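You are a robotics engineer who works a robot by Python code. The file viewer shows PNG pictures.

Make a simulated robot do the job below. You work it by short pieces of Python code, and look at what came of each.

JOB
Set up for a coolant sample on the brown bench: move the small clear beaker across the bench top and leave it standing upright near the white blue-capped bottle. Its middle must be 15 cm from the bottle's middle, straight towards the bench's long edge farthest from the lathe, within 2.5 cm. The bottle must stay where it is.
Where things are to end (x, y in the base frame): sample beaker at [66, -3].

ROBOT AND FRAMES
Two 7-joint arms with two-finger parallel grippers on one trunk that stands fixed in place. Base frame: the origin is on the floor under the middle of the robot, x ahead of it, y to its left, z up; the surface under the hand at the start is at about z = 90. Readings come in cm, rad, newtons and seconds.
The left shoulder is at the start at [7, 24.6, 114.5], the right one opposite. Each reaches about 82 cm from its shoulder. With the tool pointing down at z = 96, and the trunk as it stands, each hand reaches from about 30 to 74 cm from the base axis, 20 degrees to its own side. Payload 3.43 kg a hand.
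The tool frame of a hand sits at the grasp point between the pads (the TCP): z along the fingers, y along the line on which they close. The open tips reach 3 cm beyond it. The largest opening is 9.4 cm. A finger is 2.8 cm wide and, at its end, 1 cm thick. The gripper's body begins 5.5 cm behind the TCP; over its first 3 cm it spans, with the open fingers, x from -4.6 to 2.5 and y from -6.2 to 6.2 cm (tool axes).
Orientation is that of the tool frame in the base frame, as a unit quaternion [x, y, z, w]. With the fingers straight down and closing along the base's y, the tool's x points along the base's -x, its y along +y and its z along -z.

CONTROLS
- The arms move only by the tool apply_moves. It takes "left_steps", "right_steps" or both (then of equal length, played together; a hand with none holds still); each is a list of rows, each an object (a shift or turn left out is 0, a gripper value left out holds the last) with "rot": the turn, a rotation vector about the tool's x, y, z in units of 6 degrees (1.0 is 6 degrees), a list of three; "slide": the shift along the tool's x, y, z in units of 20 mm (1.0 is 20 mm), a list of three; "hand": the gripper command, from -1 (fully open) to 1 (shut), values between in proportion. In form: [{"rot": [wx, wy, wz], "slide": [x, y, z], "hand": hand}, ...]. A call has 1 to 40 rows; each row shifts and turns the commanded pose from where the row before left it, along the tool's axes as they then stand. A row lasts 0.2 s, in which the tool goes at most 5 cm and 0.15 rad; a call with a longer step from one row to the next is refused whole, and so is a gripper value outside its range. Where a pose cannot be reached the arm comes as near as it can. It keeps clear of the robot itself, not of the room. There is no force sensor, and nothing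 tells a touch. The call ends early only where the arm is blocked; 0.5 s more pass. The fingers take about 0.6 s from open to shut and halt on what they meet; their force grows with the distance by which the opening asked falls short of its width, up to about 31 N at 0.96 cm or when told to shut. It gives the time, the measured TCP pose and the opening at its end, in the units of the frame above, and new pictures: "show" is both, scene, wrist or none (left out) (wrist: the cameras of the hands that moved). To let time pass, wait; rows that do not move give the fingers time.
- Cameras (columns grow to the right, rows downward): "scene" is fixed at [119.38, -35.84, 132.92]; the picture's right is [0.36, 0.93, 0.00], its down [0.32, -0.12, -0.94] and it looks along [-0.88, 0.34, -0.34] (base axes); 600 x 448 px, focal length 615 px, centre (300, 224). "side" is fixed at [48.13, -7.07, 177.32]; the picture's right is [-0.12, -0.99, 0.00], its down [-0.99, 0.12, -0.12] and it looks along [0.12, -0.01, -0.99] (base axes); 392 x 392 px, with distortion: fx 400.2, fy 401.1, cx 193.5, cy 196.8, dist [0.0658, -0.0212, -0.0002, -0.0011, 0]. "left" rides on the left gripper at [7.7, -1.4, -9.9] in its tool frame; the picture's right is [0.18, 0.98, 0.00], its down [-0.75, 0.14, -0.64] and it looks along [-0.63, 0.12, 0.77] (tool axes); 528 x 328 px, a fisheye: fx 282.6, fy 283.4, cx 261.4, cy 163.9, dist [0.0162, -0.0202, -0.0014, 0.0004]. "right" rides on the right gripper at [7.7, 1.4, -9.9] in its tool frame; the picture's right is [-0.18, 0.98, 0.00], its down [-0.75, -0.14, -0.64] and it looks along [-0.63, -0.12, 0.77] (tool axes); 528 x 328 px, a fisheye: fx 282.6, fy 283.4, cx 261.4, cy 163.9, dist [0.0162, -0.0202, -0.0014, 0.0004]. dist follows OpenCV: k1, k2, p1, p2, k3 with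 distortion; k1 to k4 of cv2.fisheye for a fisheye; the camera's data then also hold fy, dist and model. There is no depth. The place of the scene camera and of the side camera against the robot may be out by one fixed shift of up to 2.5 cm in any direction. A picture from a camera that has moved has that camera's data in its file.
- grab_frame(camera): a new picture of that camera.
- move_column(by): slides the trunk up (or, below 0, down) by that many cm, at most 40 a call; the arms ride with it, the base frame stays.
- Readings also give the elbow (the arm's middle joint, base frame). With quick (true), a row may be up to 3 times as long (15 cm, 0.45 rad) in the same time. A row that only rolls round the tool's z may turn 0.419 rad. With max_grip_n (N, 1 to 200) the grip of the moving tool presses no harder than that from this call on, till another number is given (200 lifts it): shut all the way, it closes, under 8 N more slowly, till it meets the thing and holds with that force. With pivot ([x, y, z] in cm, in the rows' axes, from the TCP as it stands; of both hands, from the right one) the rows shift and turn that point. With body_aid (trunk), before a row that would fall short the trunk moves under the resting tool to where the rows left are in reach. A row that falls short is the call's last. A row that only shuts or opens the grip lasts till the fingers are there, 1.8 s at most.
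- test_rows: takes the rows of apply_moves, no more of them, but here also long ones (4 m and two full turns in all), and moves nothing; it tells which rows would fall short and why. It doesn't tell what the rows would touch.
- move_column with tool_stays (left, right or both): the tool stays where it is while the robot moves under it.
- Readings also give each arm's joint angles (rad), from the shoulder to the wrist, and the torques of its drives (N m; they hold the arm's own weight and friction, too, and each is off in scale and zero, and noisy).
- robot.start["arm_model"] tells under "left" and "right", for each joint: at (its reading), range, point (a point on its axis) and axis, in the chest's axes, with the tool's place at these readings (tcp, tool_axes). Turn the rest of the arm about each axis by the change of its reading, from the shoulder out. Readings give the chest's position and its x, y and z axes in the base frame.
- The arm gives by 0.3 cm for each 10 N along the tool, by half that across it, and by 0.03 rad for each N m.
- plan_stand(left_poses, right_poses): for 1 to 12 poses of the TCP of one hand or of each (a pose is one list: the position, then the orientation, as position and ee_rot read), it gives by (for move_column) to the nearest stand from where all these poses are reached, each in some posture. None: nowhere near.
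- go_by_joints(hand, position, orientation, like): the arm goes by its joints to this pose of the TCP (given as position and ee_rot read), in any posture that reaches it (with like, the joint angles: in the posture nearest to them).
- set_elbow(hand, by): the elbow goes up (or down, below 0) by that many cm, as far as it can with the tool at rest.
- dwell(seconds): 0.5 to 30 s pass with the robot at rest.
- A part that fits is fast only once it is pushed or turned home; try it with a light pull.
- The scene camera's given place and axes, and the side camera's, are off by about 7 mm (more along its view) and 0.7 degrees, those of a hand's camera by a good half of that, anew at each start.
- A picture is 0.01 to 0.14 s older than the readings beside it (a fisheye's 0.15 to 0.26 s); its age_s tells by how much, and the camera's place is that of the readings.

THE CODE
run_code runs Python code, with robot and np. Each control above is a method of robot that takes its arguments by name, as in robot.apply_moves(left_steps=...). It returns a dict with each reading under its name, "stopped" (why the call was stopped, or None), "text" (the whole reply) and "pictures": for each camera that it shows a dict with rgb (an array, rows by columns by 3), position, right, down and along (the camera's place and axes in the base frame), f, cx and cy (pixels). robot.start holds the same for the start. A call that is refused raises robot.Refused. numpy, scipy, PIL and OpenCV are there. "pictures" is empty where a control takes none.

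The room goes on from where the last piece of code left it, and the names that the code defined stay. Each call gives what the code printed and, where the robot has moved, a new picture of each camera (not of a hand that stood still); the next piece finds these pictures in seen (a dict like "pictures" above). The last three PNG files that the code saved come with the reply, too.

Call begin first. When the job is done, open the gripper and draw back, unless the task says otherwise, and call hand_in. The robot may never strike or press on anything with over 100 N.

Request:
begin()

```text
The code runs in /workdir/runs/start0.
clock: 0.0
left_position: [45.76, 7.5, 115.99]
left_ee_rot: [0.001, 1.0, 0.0, 0.001]
left_gripper_width: 9.4
left_joint angles: [2.627, 0.319, 0.867, 1.632, -0.08, -1.691, 1.365]
left_joint torques: [12.98, 1.06, 4.85, -6.13, -0.01, 0.08, 0.16]
left_elbow: [22.51, 31.5, 138.13]
right_position: [48.91, -32.48, 116.04]
right_ee_rot: [-0.001, 1.0, 0.0, 0.0]
right_gripper_width: 9.4
right_joint angles: [2.552, 0.942, 0.876, 1.627, 1.375, 2.107, 2.944]
right_joint torques: [12.34, -7.22, 8.02, -3.79, -0.14, 0.01, 0.11]
right_elbow: [19.33, -47.13, 129.41]
trunk travel left (down, up): [-72.5, 11.5]
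chest position: [0.0, -0.13, 114.4]
chest axes: [[1.0, -0.0002, -0.0001], [0.0002, 1.0, 0.0001], [0.0001, -0.0001, 1.0]]
at 0 s; pictures: scene, right, left, side
```

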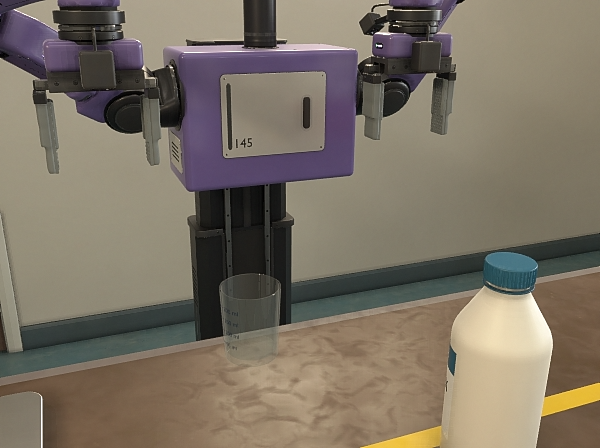

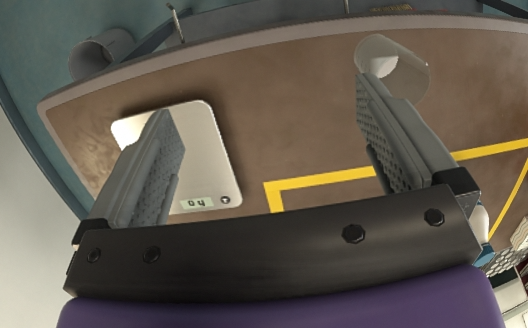

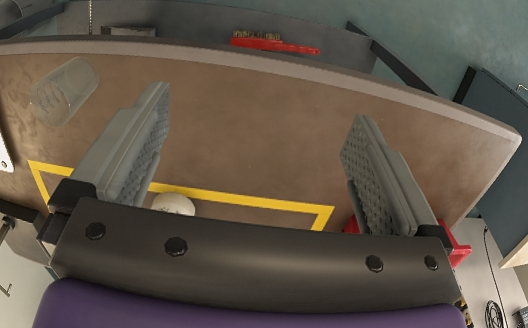

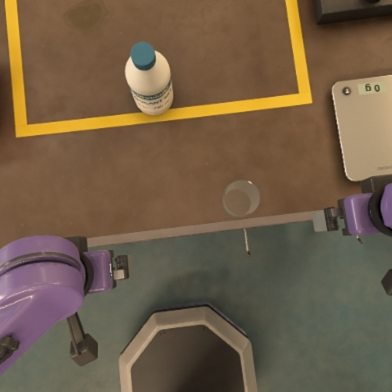

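```python
import cv2
from PIL import Image
S=robot.start
print(S.keys())
for k,p in S['pictures'].items():
    print(k,{a:(b if a!='rgb' else b.shape) for a,b in p.items()})
def save(img,name,sc=2,box=None):
    if box is not None:
        img=img[box[1]:box[3],box[0]:box[2]]
    Image.fromarray(cv2.resize(img,None,fx=sc,fy=sc,interpolation=cv2.INTER_CUBIC)).save(name)
save(S['pictures']['scene']['rgb'],'a.png',2)
save(S['pictures']['side']['rgb'],'b.png',3)
print(S['arm_model'])
```

```text
dict_keys(['stopped', 'text', 'clock', 'left_position', 'left_ee_rot', 'left_gripper_width', 'left_joint angles', 'left_joint torques', 'left_elbow', 'right_position', 'right_ee_rot', 'right_gripper_width', 'right_joint angles', 'right_joint torques', 'right_elbow', 'trunk travel left (down, up)', 'chest position', 'chest axes', 'pictures', 'arm_model'])
scene {'position': array([119.38, -35.84, 132.92]), 'right': array([0.3622, 0.9321, 0.    ]), 'down': array([ 0.3161, -0.1228, -0.9407]), 'along': array([-0.8769,  0.3407, -0.3391]), 'f': 615.4, 'cx': 300.0, 'cy': 224.0, 'age_s': 0.035, 'rgb': (448, 600, 3)}
right {'position': array([ 41.25, -31.13, 126.1 ]), 'right': array([1.845e-01, 9.828e-01, 7.000e-04]), 'down': array([ 0.754 , -0.142 ,  0.6413]), 'along': array([ 0.6305, -0.1177, -0.7673]), 'f': 282.6, 'cx': 261.4, 'cy': 163.9, 'fy': 283.4, 'dist': array([ 0.0162, -0.0202, -0.0014,  0.0004]), 'model': 'fisheye', 'age_s': 0.231, 'rgb': (328, 528, 3)}
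left {'position': array([ 38.19,   6.07, 126.01]), 'right': array([-1.844e-01,  9.828e-01, -6.000e-04]), 'down': array([0.7536, 0.1419, 0.6419]), 'along': array([ 0.631 ,  0.1179, -0.7668]), 'f': 282.6, 'cx': 261.4, 'cy': 163.9, 'fy': 283.4, 'dist': array([ 0.0162, -0.0202, -0.0014,  0.0004]), 'model': 'fisheye', 'age_s': 0.223, 'rgb': (328, 528, 3)}
side {'position': array([ 48.13,  -7.07, 177.32]), 'right': array([-0.1218, -0.9926,  0.    ]), 'down': array([-0.9852,  0.1209, -0.1215]), 'along': array([ 0.1206, -0.0148, -0.9926]), 'f': 400.2, 'cx': 193.5, 'cy': 196.8, 'fy': 401.1, 'dist': array([ 0.0658, -0.0212, -0.0002, -0.0011,  0.    ]), 'model': 'radial', 'age_s': 0.034, 'rgb': (392, 392, 3)}
{'left': {'at': [2.6262, 0.3194, 0.86813, 1.63118, -0.08098, -1.6907, 1.36485], 'range': [[-1.15192, 2.96706], [-0.40143, 2.56563], [-2.56563, 2.56563], [0.03491, 2.51327], [-2.86234, 2.86234], [-2.86234, 2.86234], [-3.00197, 3.00197]], 'point': [[6.98, 17.72, 0.01], [6.98, 24.64, 0.01], [11.05, 27.37, 7.18], [22.55, 31.59, 23.6], [31.03, 24.44, 24.32], [45.83, 7.57, 20.69], [45.84, 7.56, 15.19]], 'axis': [[0.0, -1.0, 0.0001], [-0.8701, 0.0001, 0.4928], [-0.4679, -0.3141, -0.8261], [0.564, 0.6136, -0.5527], [-0.651, 0.7421, 0.1595], [-0.848, -0.1773, 0.4995], [-0.0009, 0.0006, 1.0]], 'slides': [False, False, False, False, False, False, False], 'tcp': [45.85, 7.56, 1.69], 'tool_axes': [[-1.0, -0.0006, -0.0009], [-0.0006, 1.0, -0.0006], [0.0009, -0.0006, -1.0]]}, 'right': {'at': [2.55219, 0.94265, 0.87528, 1.62665, 1.37497, 2.10644, 2.94472], 'range': [[-1.15192, 2.96706], [-0.40143, 2.56563], [-2.56563, 2.56563], [0.03491, 2.51327], [-2.86234, 2.86234], [-2.86234, 2.86234], [-3.00197, 3.00197]], 'point': [[6.98, -17.69, 0.01], [6.98, -24.62, 0.01], [9.82, -31.64, 4.25], [19.04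, -46.7, 14.63], [29.34, -43.72, 17.53], [48.86, -32.45, 20.55], [48.87, -32.45, 15.05]], 'axis': [[0.0, -1.0, 0.0001], [0.8314, -0.0001, -0.5557], [0.3266, -0.8091, 0.4886], [-0.3502, 0.3766, 0.8576], [0.8583, 0.4956, 0.1328], [0.1697, 0.8492, -0.5], [0.0003, 0.0001, -1.0]], 'slides': [False, False, False, False, False, False, False], 'tcp': [48.87, -32.44, 1.55], 'tool_axes': [[-1.0, 0.0002, -0.0003], [0.0002, 1.0, 0.0001], [0.0003, 0.0001, -1.0]]}}
at 0 s; pictures: a.png, b.png
```

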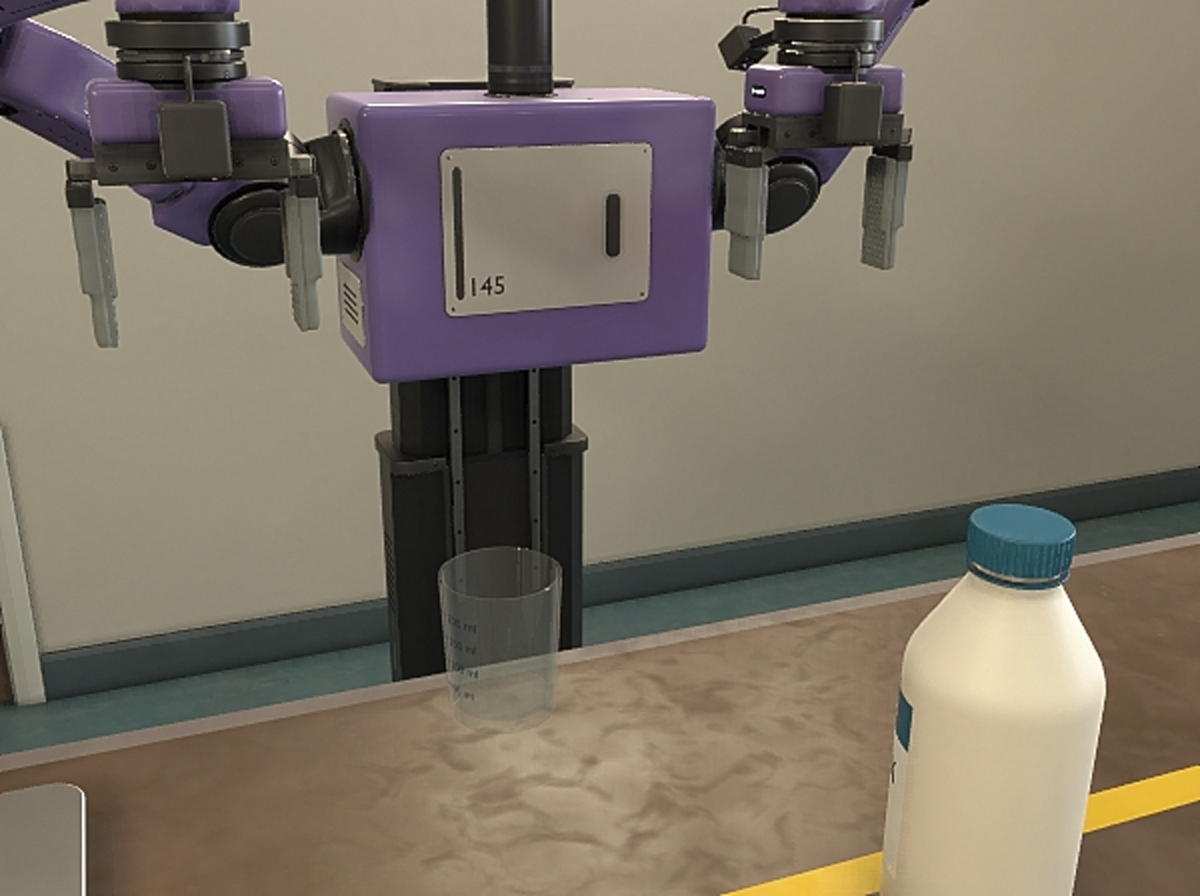

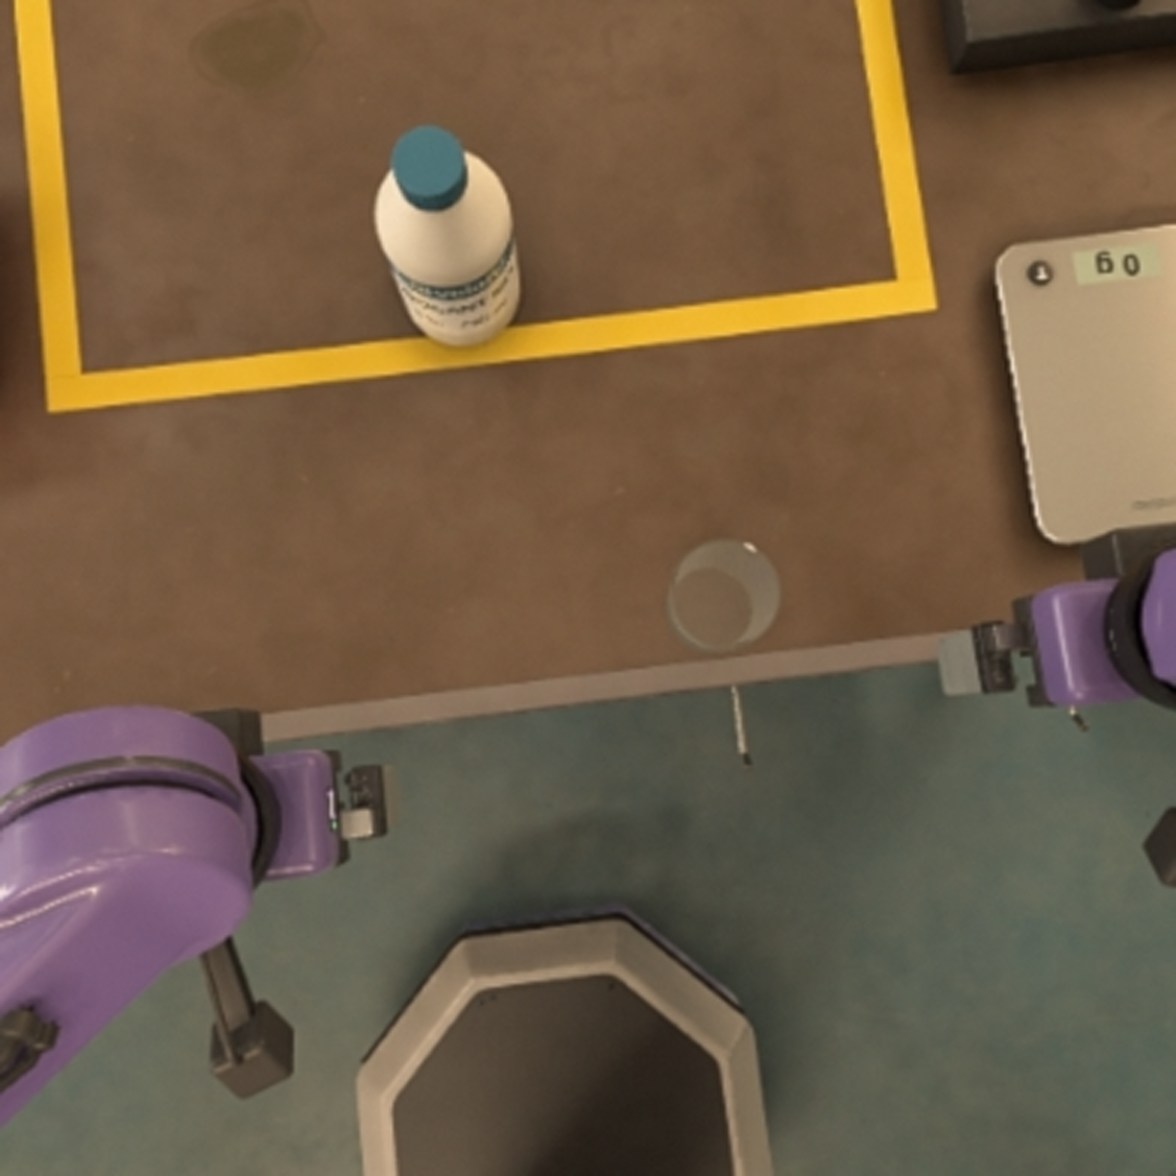

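```python
def ray(p,u,v):
    K=np.array([[p['f'],0,p['cx']],[0,p.get('fy',p['f']),p['cy']],[0,0,1.]])
    pt=np.array([[[u,v]]],float)
    if p.get('model')=='fisheye': n=cv2.fisheye.undistortPoints(pt,K,np.array(p['dist']))[0,0]
    elif 'dist' in p: n=cv2.undistortPoints(pt,K,np.array(p['dist']))[0,0]
    else: n=[(u-p['cx'])/p['f'],(v-p['cy'])/p['f']]
    d=n[0]*p['right']+n[1]*p['down']+p['along']
    return np.array(p['position'],float),d/np.linalg.norm(d)
def onz(p,u,v,z):
    o,d=ray(p,u,v); return o+d*(z-o[2])/d[2]
def proj(p,P):
    P=np.atleast_2d(P)-p['position']
    c=np.stack([P@p['right'],P@p['down'],P@p['along']],1)
    K=np.array([[p['f'],0,p['cx']],[0,p.get('fy',p['f']),p['cy']],[0,0,1.]])
    if p.get('model')=='fisheye':
        r=np.hypot(c[:,0],c[:,1]); th=np.arctan2(r,c[:,2]); k=p['dist']
        td=th*(1+k[0]*th**2+k[1]*th**4+k[2]*th**6+k[3]*th**8)
        return np.stack([K[0,0]*td*c[:,0]/r+K[0,2],K[1,1]*td*c[:,1]/r+K[1,2]],1)
    return cv2.projectPoints(c.reshape(-1,1,3),np.zeros(3),np.zeros(3),K,np.array(p.get('dist',np.zeros(5)),float))[0][:,0]
def tri(obs):
    A=np.zeros((3,3));b=np.zeros(3);R=[]
    for p,u,v in obs:
        o,d=ray(p,u,v);M=np.eye(3)-np.outer(d,d);A+=M;b+=M@o;R.append((o,M))
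    x=np.linalg.solve(A,b)
    return x.round(2),[round(float(np.linalg.norm(M@(x-o))),2) for o,M in R]
P0=S['pictures'];sc,sd,L,Rr=P0['scene'],P0['side'],P0['left'],P0['right']
print('cap',tri([(sc,511,262.5),(sd,142.6,53)]))
print('rim',tri([(sc,250,286),(sd,241.3,198.3)]))
print('bot',tri([(sc,252,354),(sd,236.7,202.5)]))
for z in (90,):
    print('bottle base',onz(sd,154,96,z))
    print('beaker base',onz(sd,236.7,202.5,z),onz(sc,252,354,z),onz(Rr,377,55,z),onz(L,79,78,z))
    print('edge',onz(sd,90,246,z),onz(sd,310,220,z),onz(sc,0,377,z),onz(sc,600,267,z))
    print('tape',onz(sd,16,137,z),onz(sd,312,103,z),onz(Rr,264,182,z),onz(L,27,160,z),onz(L,335,206,z))
save(Rr['rgb'],'a.png',3);save(L['rgb'],'b.png',3)
```

```text
cap (array([ 81.5 ,  -2.33, 112.35]), [0.17, 0.17])
rim (array([ 55.91, -17.36, 101.4 ]), [0.14, 0.14])
bot (array([ 56.09, -17.45,  92.29]), [0.11, 0.11])
bottle base [82.51537311 -2.3168391  90.        ]
beaker base [ 56.33768348 -17.62448995  90.        ] [ 52.47423831 -16.52287903  90.        ] [ 54.81040303 -17.55528119  90.        ] [ 56.12962494 -19.11254303  90.        ]
edge [50.88050776 15.04215657 90.        ] [ 50.62683722 -32.88081914  90.        ] [ 46.35450015 -46.6429487   90.        ] [47.47255469 47.54536606 90.        ]
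tape [76.67559518 28.88349832 90.        ] [ 76.49607282 -37.35570204  90.        ] [ 75.0704227  -36.98165922  90.        ] [ 76.08083013 -38.19165403  90.        ] [75.71016589 27.77801371 90.        ]
at 0 s; pictures: a.png, b.png
```

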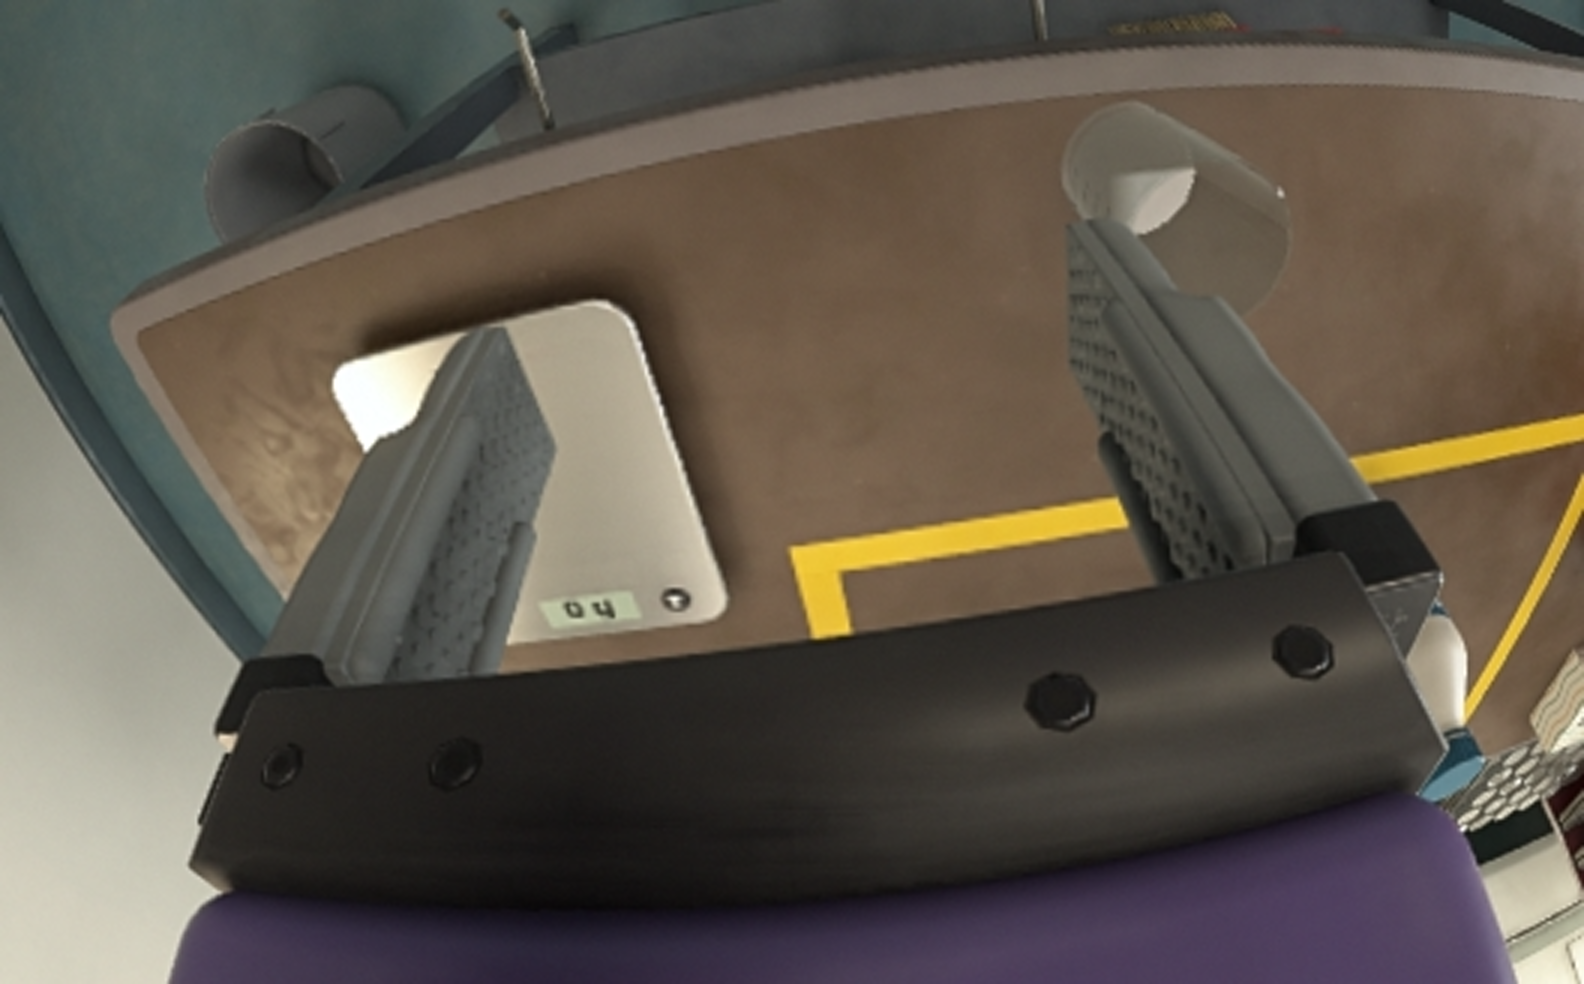

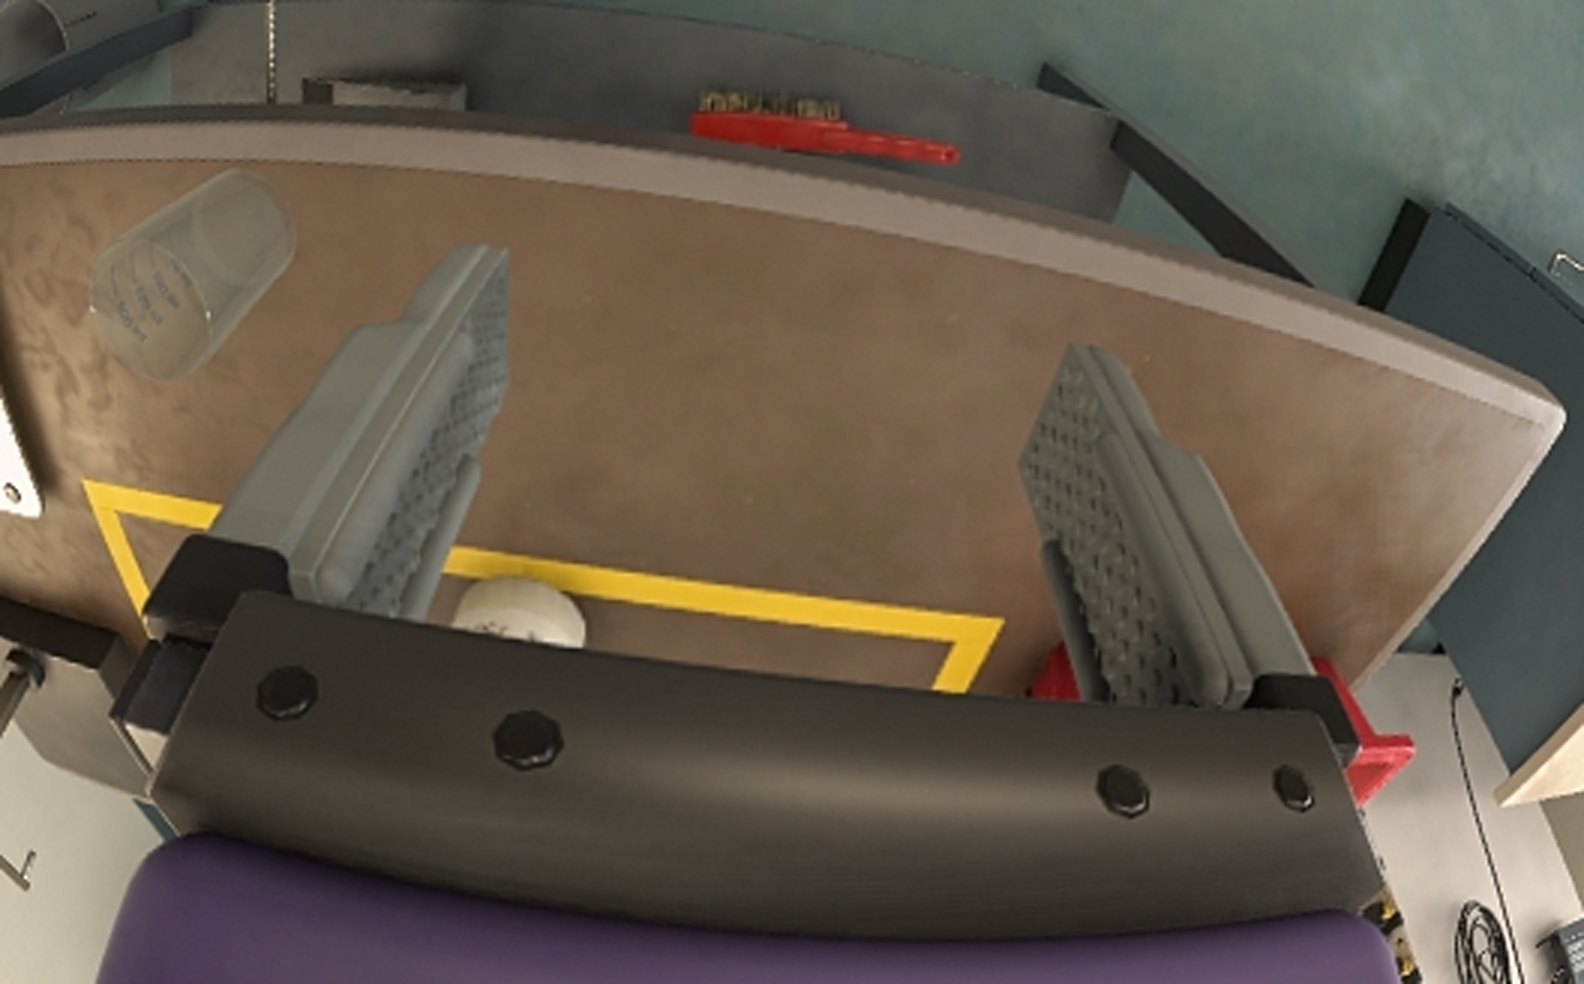

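```python
from scipy.spatial.transform import Rotation as Rot, Slerp
cur={h:(np.array(S[h+'_position'],float),Rot.from_quat(S[h+'_ee_rot'])) for h in('left','right')}
def ori(tilt,yaw):
    return Rot.from_euler('z',yaw,degrees=True)*Rot.from_euler('y',-tilt,degrees=True)*Rot.from_quat([0,1,0,0])
def rows(p0,R0,p1,R1,step=2.0,astep=0.09,ease=True):
    p0=np.array(p0,float);p1=np.array(p1,float)
    ang=(R0.inv()*R1).magnitude()
    n=int(max(1,np.ceil(max(np.linalg.norm(p1-p0)/step,ang/astep)*(1.5 if ease else 1))))
    t=np.linspace(0,1,n+1)
    if ease: t=3*t**2-2*t**3
    sl=Slerp([0,1],Rot.concatenate([R0,R1]))
    out=[]
    for a,b in zip(t[:-1],t[1:]):
        Ra,Rb=sl(a),sl(min(b,1))
        out.append({'rot':list(map(float,(Ra.inv()*Rb).as_rotvec(degrees=True)/6)),'slide':list(map(float,Ra.inv().apply((p1-p0)*(b-a))/2))})
    return out
def upd(r):
    for h in('left','right'):
        if h+'_position' in r: cur[h]=(np.array(r[h+'_position'],float),Rot.from_quat(r[h+'_ee_rot']))
def go(h,p,R,step=2.0,astep=0.09,**kw):
    r=robot.apply_moves(**{h+'_steps':rows(*cur[h],p,R,step,astep)},**kw);upd(r)
    print(h,r['stopped'],r[h+'_position'],'rot err deg',np.degrees((cur[h][1].inv()*R).magnitude()).round(2),'w',r[h+'_gripper_width'],'elbow',r[h+'_elbow'],r[h+'_joint angles'],r[h+'_joint torques'])
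    return r
G=ori(25,10);print(G.as_matrix().round(2))
way=[([49,-19.3,110],G),([55.2,-18.2,96.2],G),([55.2,-18.2,101],G),([66,-3,101],G),([66,-3,96.2],G),([60,-4,109],G)]
rr=[];p,R=cur['right']
for q,Q in way:
    rr+=rows(p,R,q,Q,4,0.14,False);p,R=q,Q
print(len(rr));print(robot.test_rows(right_steps=rr)['text'])
```

```text
[[-0.89 -0.17  0.42]
 [-0.16  0.98  0.07]
 [-0.42  0.   -0.91]]
21
every row is in reach
at 0 s; pictures: scene, side
```

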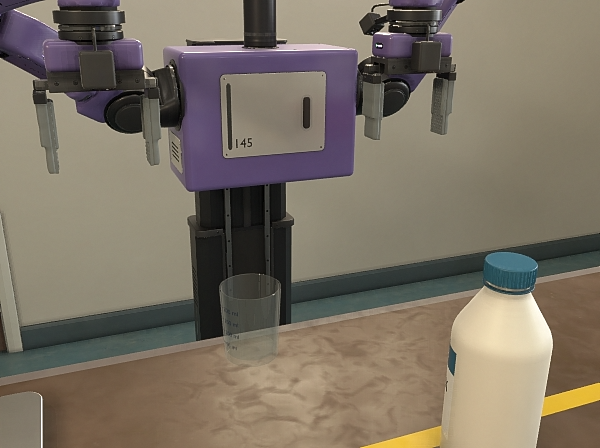

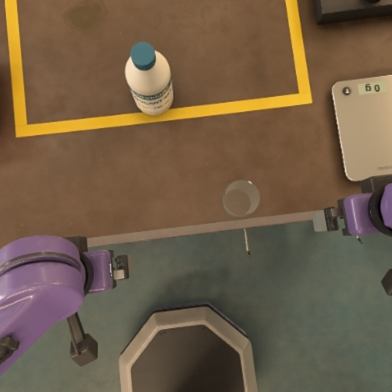

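```python
r=go('left',[48,20,116],ori(30,-25),3)
r=go('right',[48.5,-19.4,111],G,3)
robot.dwell(seconds=0.5)
def grab(c):
    return robot.grab_frame(camera=c)['pictures'][c]
P1={c:grab(c) for c in('left','right','scene','side')}
save(P1['right']['rgb'],'a.png',3);save(P1['left']['rgb'],'b.png',3)
```

```text
left None [48.14, 20.07, 116.26] rot err deg 0.13 w 9.4 elbow [16.25, 48.24, 128.78] [2.681, 1.021, 0.901, 2.07, -0.819, -1.367, 0.873] [9.8, -5.36, 7.46, -4.66, -0.16, 0.41, 0.13]
right None [48.56, -19.36, 110.98] rot err deg 0.29 w 9.4 elbow [27.1, -45.24, 109.33] [1.215, 0.845, 2.402, 2.089, 0.323, 2.435, 3.03] [13.51, 0.08, 7.3, 0.08, -0.47, -0.29, 0.1]
at 6 s; pictures: scene, right, left, side, a.png, b.png
```

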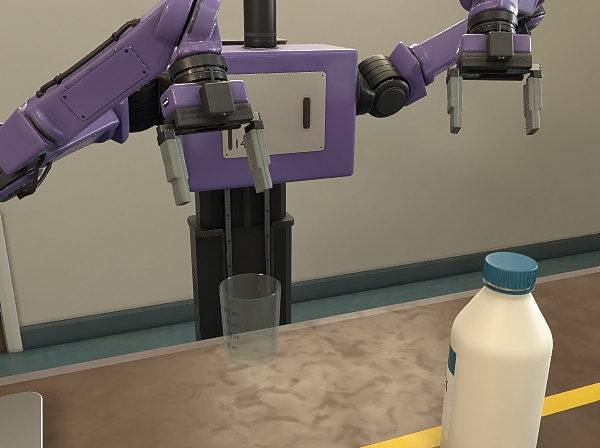

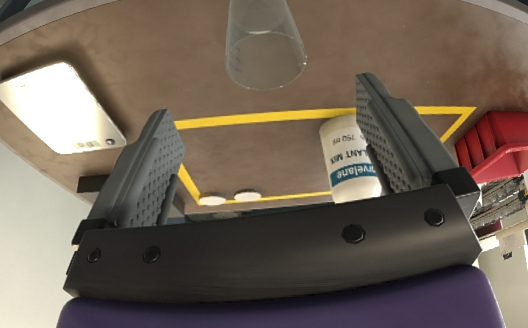

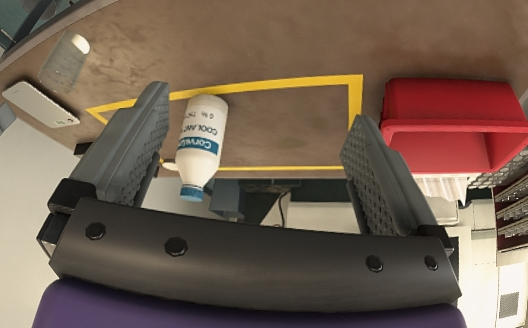

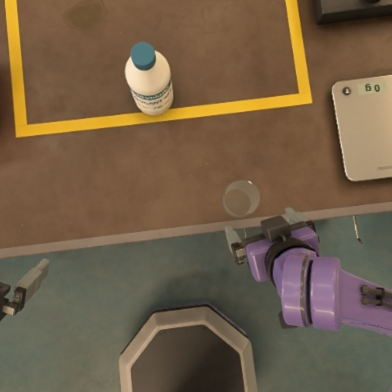

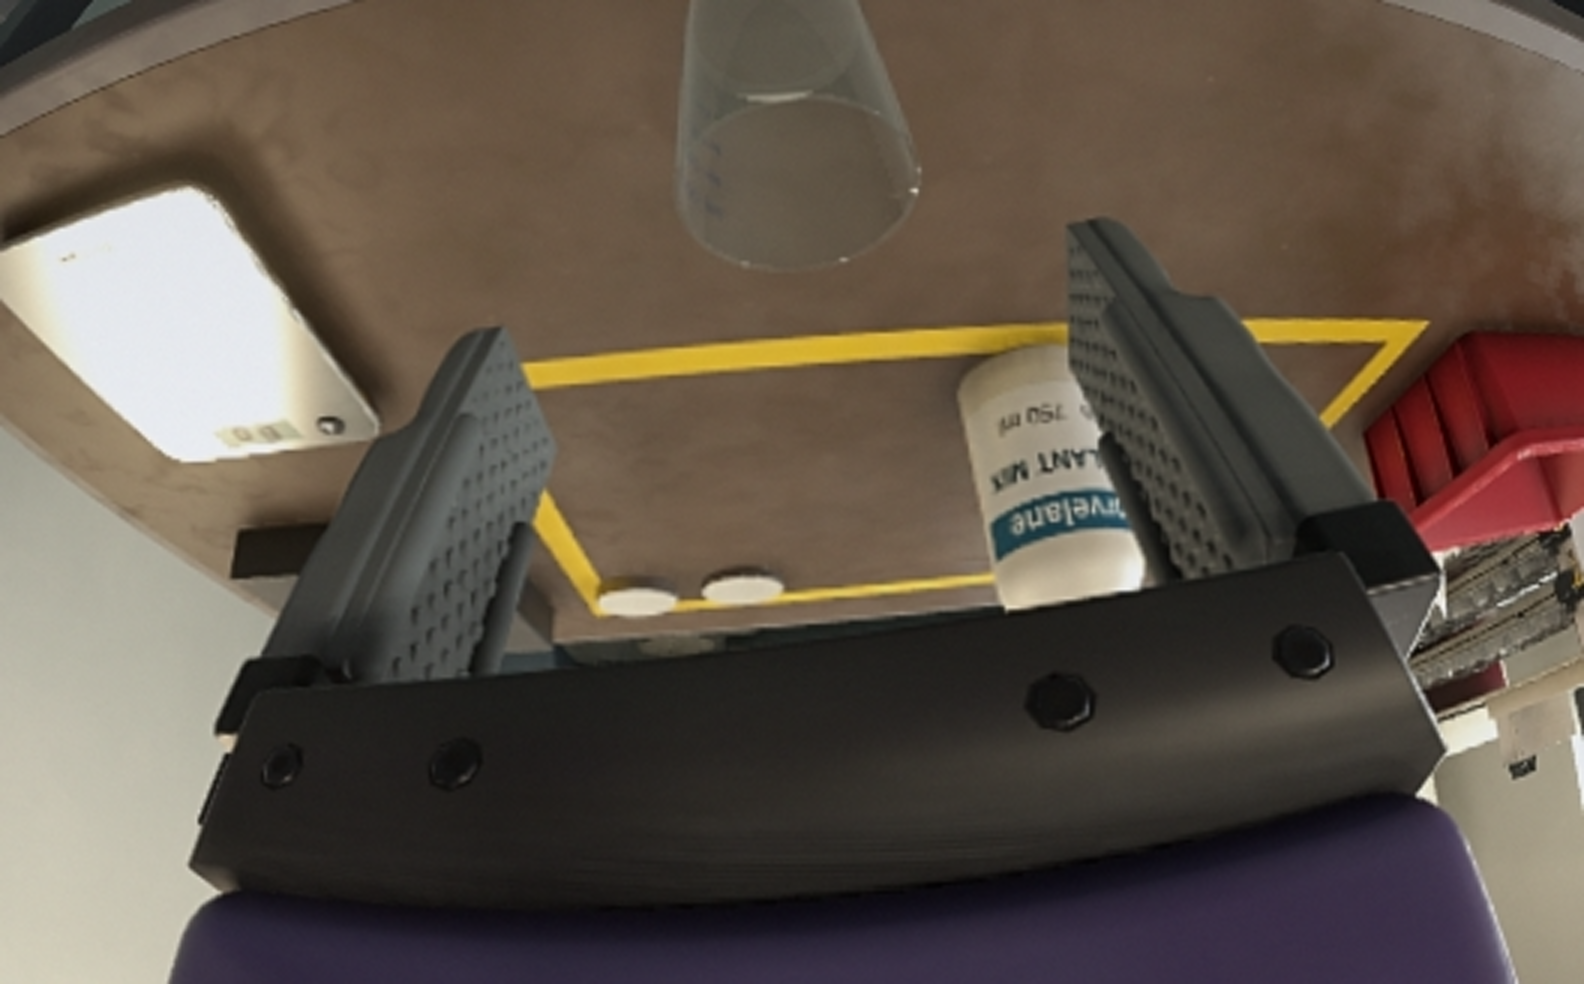

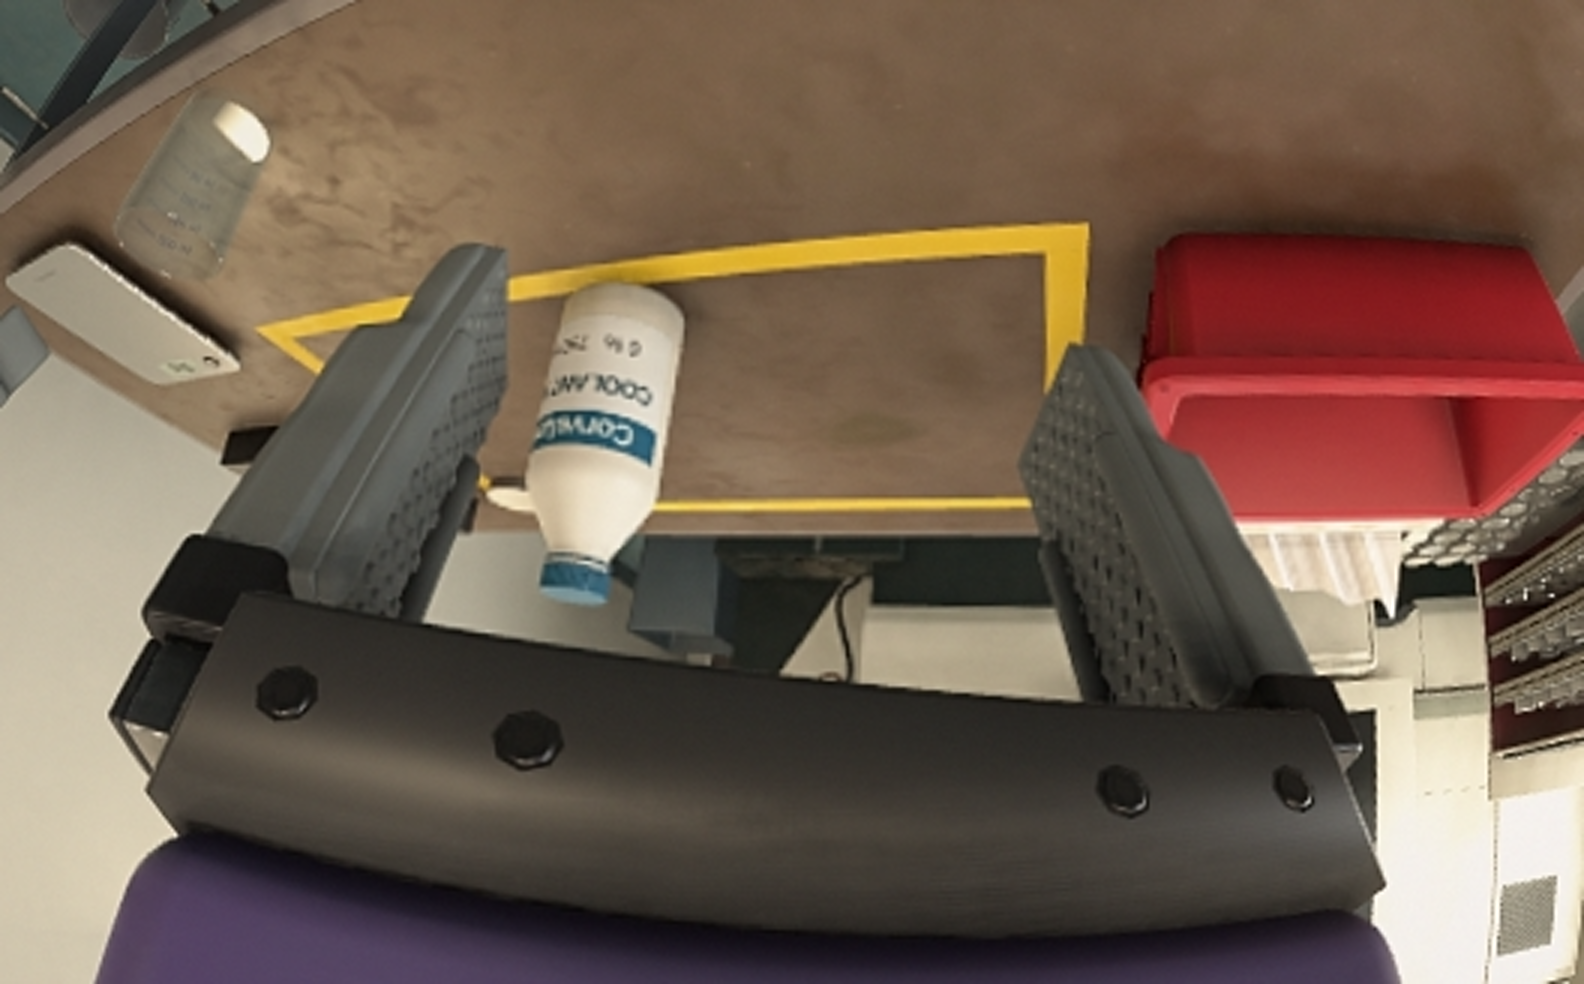

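```python
from scipy.optimize import least_squares
def circ(c,z,r,n=720):
    t=np.linspace(0,2*np.pi,n);return np.stack([c[0]+r*np.cos(t),c[1]+r*np.sin(t),np.full(n,z)],1)
def px3(l): return (np.array(l,float)+0.5)/3-0.5
rimobs=[(P1['right'],px3([(677,195),(700,135),(750,105),(810,96),(880,116),(920,175),(895,228),(845,260),(785,270),(715,250)])),
        (L,px3([(90,285),(110,248),(145,238),(190,270),(208,320),(195,368),(165,381),(115,352)])),
        (Rr,px3([(1281,192),(1291,235),(1278,285),(1250,314)]))]
baseobs=[(Rr,px3([(1063,170),(1080,125),(1125,102),(1170,120),(1194,180),(1175,218),(1140,234),(1080,210)])),
         (L,px3([(240,171),(280,195),(296,240),(280,275)])),
         (P1['right'],px3([(778,101),(830,82),(858,35),(712,45),(740,92)]))]
def res(x):
    o=[]
    for obs,z,r in((rimobs,x[2],x[3]),(baseobs,x[4],x[5])):
        for p,pts in obs:
            q=proj(p,circ(x[:2],z,r))
            o+=list(np.min(np.linalg.norm(q[None]-pts[:,None],axis=2),1))
    return np.array(o)
f=least_squares(res,[55.2,-18.2,99,3.6,90,3.1],diff_step=1e-3);print(f.x.round(2),res(f.x).round(1))
print('cap',tri([(P1['left'],*px3((574,595))),(sd,142.6,53)]))
print('tape corner L',tri([(P1['left'],*px3((1089,223))),(P1['right'],*px3((1429,321))),(L,*px3((1005,619)))]))
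print('tape corner R',tri([(P1['left'],*px3((256,329))),(Rr,*px3((790,547))),(L,*px3((82,480)))]))
def overlay(p,curves,sc=3):
    im=cv2.resize(p['rgb'],None,fx=sc,fy=sc,interpolation=cv2.INTER_CUBIC)
    for c in curves:
        for u,v in (proj(p,c)+0.5)*sc-0.5: cv2.circle(im,(int(round(u)),int(round(v))),1,(0,255,0),-1)
    return im
x=f.x
cs=[circ(x,x[2],x[3],40),circ(x,x[4],x[5],40),circ((81,-3),90,4,40),circ((81,-3),110.3,1.9,20)]
Image.fromarray(overlay(P1['right'],cs)).save('a.png');Image.fromarray(overlay(P1['left'],cs)).save('b.png')
```

```text
[ 54.81 -17.99  99.21   3.54  90.81   2.99] [0.4 2.4 2.2 1.6 0.5 0.9 2.5 2.2 1.9 1.8 1.  3.4 4.2 3.1 2.5 1.1 3.8 3.2
 1.3 1.2 1.8 1.2 1.4 2.5 2.5 0.9 2.2 2.5 1.1 0.7 2.7 1.7 1.  3.3 0.1 0.9
 1.8 5.5 0.9]
cap (array([ 81.73,  -2.95, 110.59]), [0.76, 0.76])
tape corner L (array([74.91, 27.63, 90.03]), [0.3, 0.86, 0.57])
tape corner R (array([ 74.91, -37.07,  90.64]), [0.09, 0.35, 0.27])
at 6 s; pictures: a.png, b.png
```

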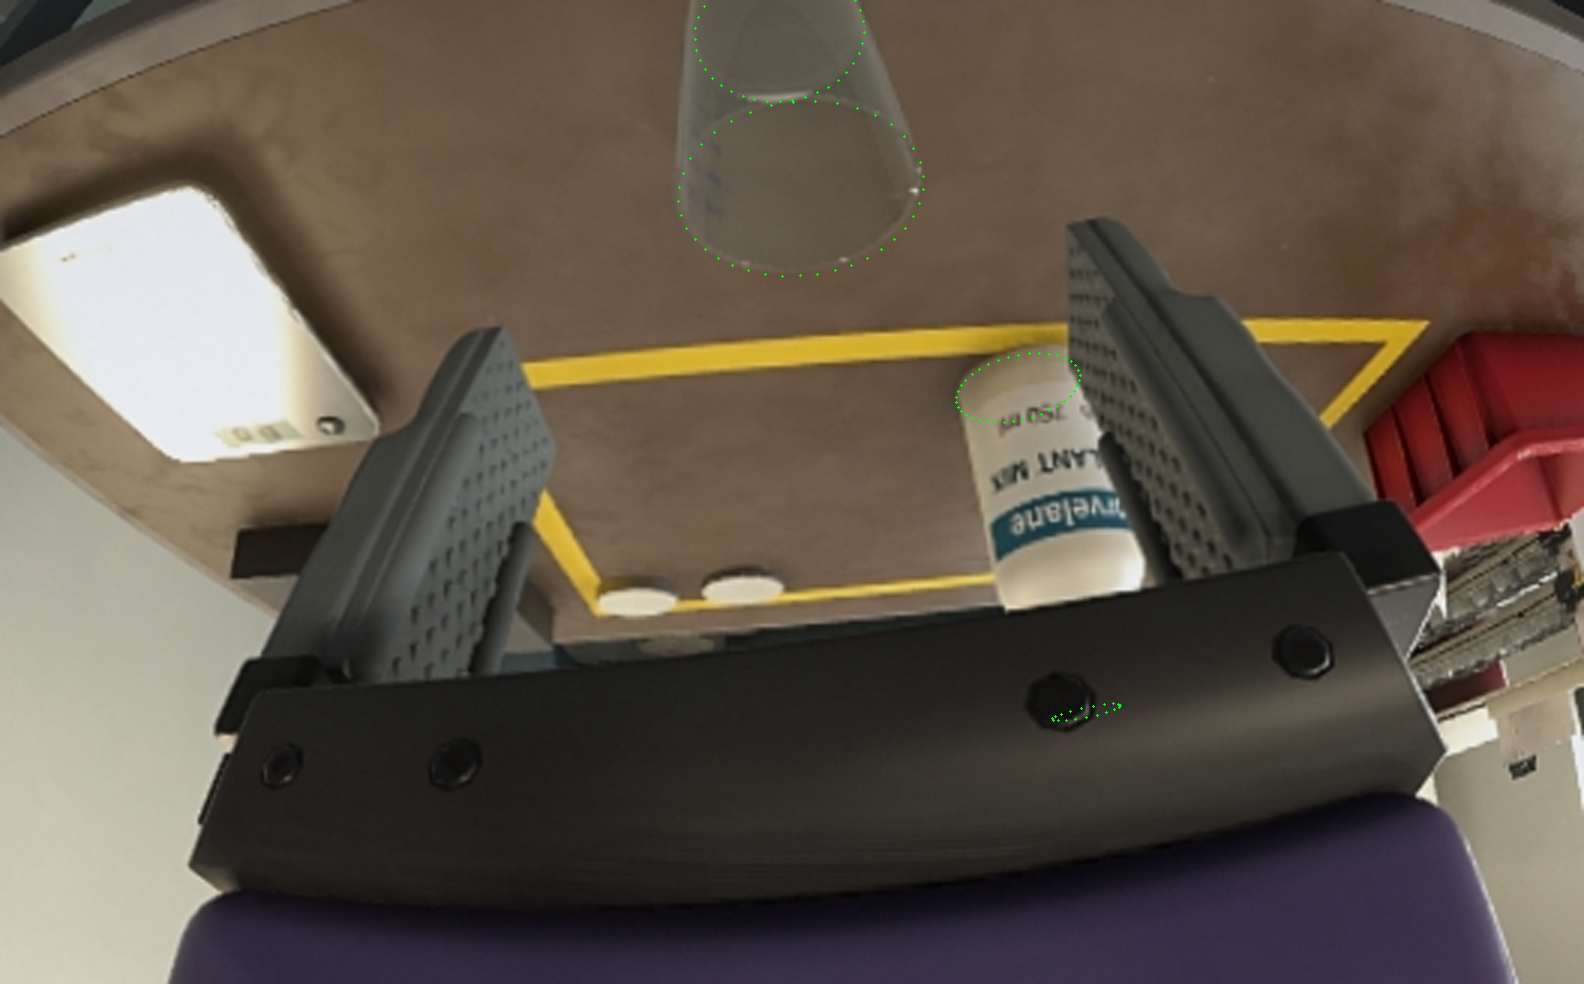

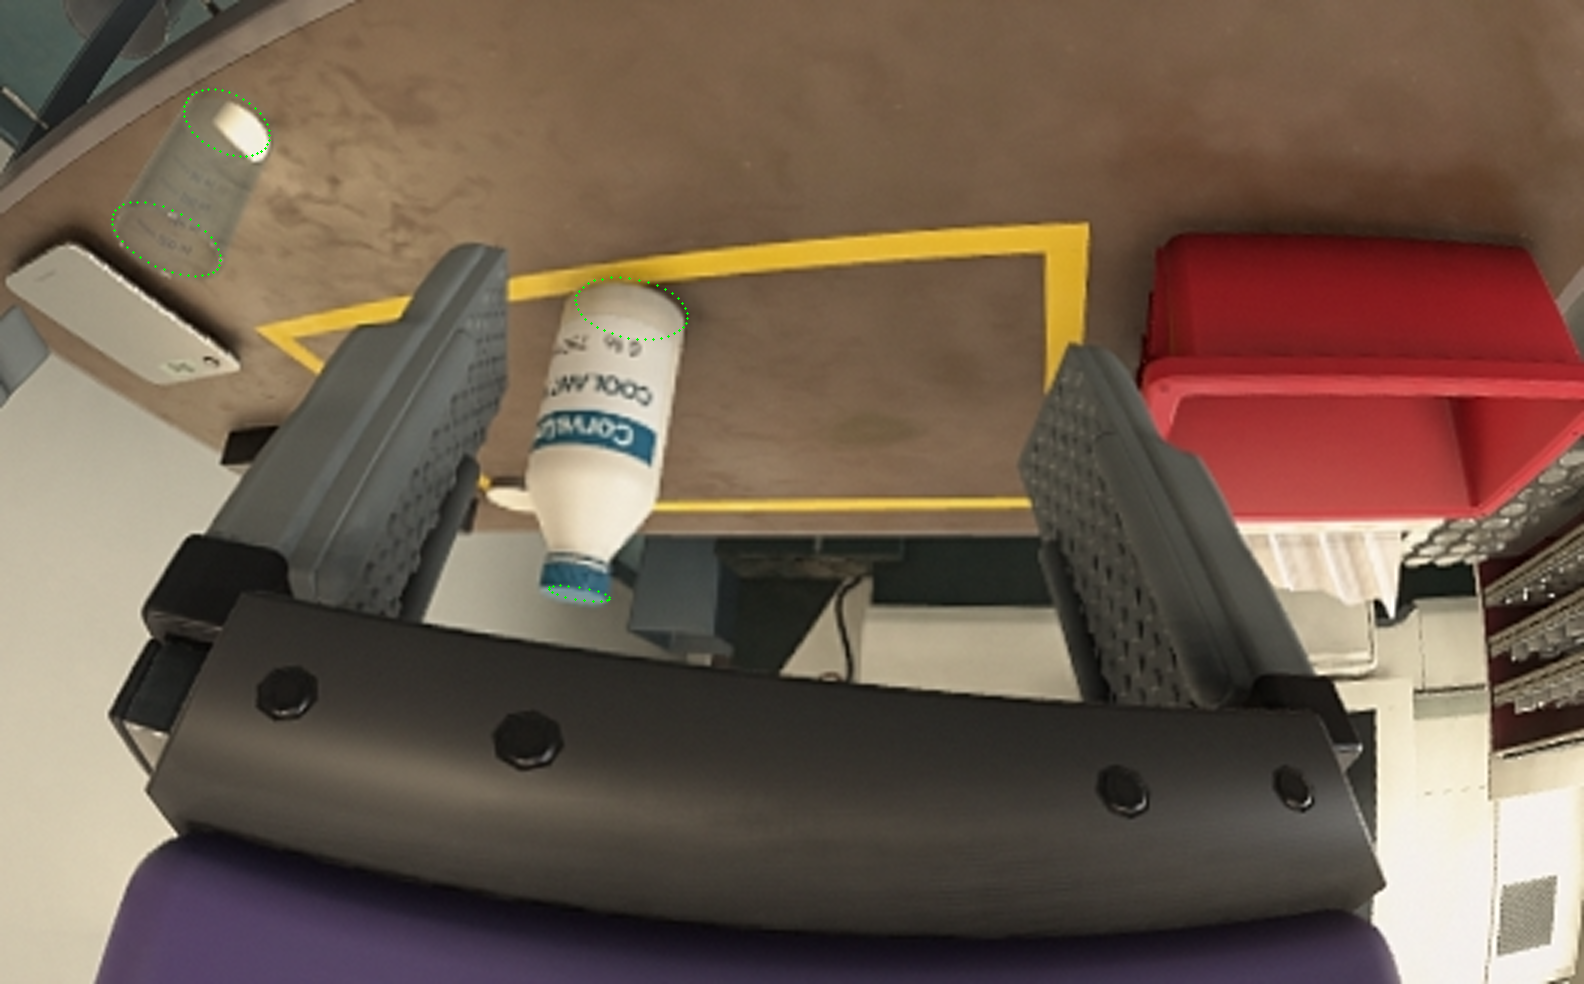

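```python
B=np.array([54.85,-18.0,96.3]);zt=G.apply([0,0,1])
r=robot.set_elbow(hand='right',by=8);upd(r);print(r['right_elbow'],r['right_position'])
r=go('right',B-7.5*zt,G,2)
robot.dwell(seconds=0.5)
P2={c:grab(c) for c in('right','scene','side')}
cs=[circ(x,x[2],x[3],40),circ(x,x[4],x[5],40)]
Image.fromarray(overlay(P2['right'],cs)).save('a.png');save(P2['scene']['rgb'],'b.png',4,(130,150,370,390));save(P2['side']['rgb'],'c.png',6,(180,140,330,290))
```

```text
[27.52, -44.96, 109.33] [48.59, -19.34, 110.99]
right None [51.82, -18.69, 103.25] rot err deg 0.31 w 9.4 elbow [26.42, -42.89, 103.3] [0.948, 0.756, 2.456, 2.056, 0.157, 2.292, 3.03] [13.29, 0.49, 7.93, 2.58, -0.48, -0.42, 0.15]
at 8 s; pictures: scene, right, side, a.png, b.png, c.png
```

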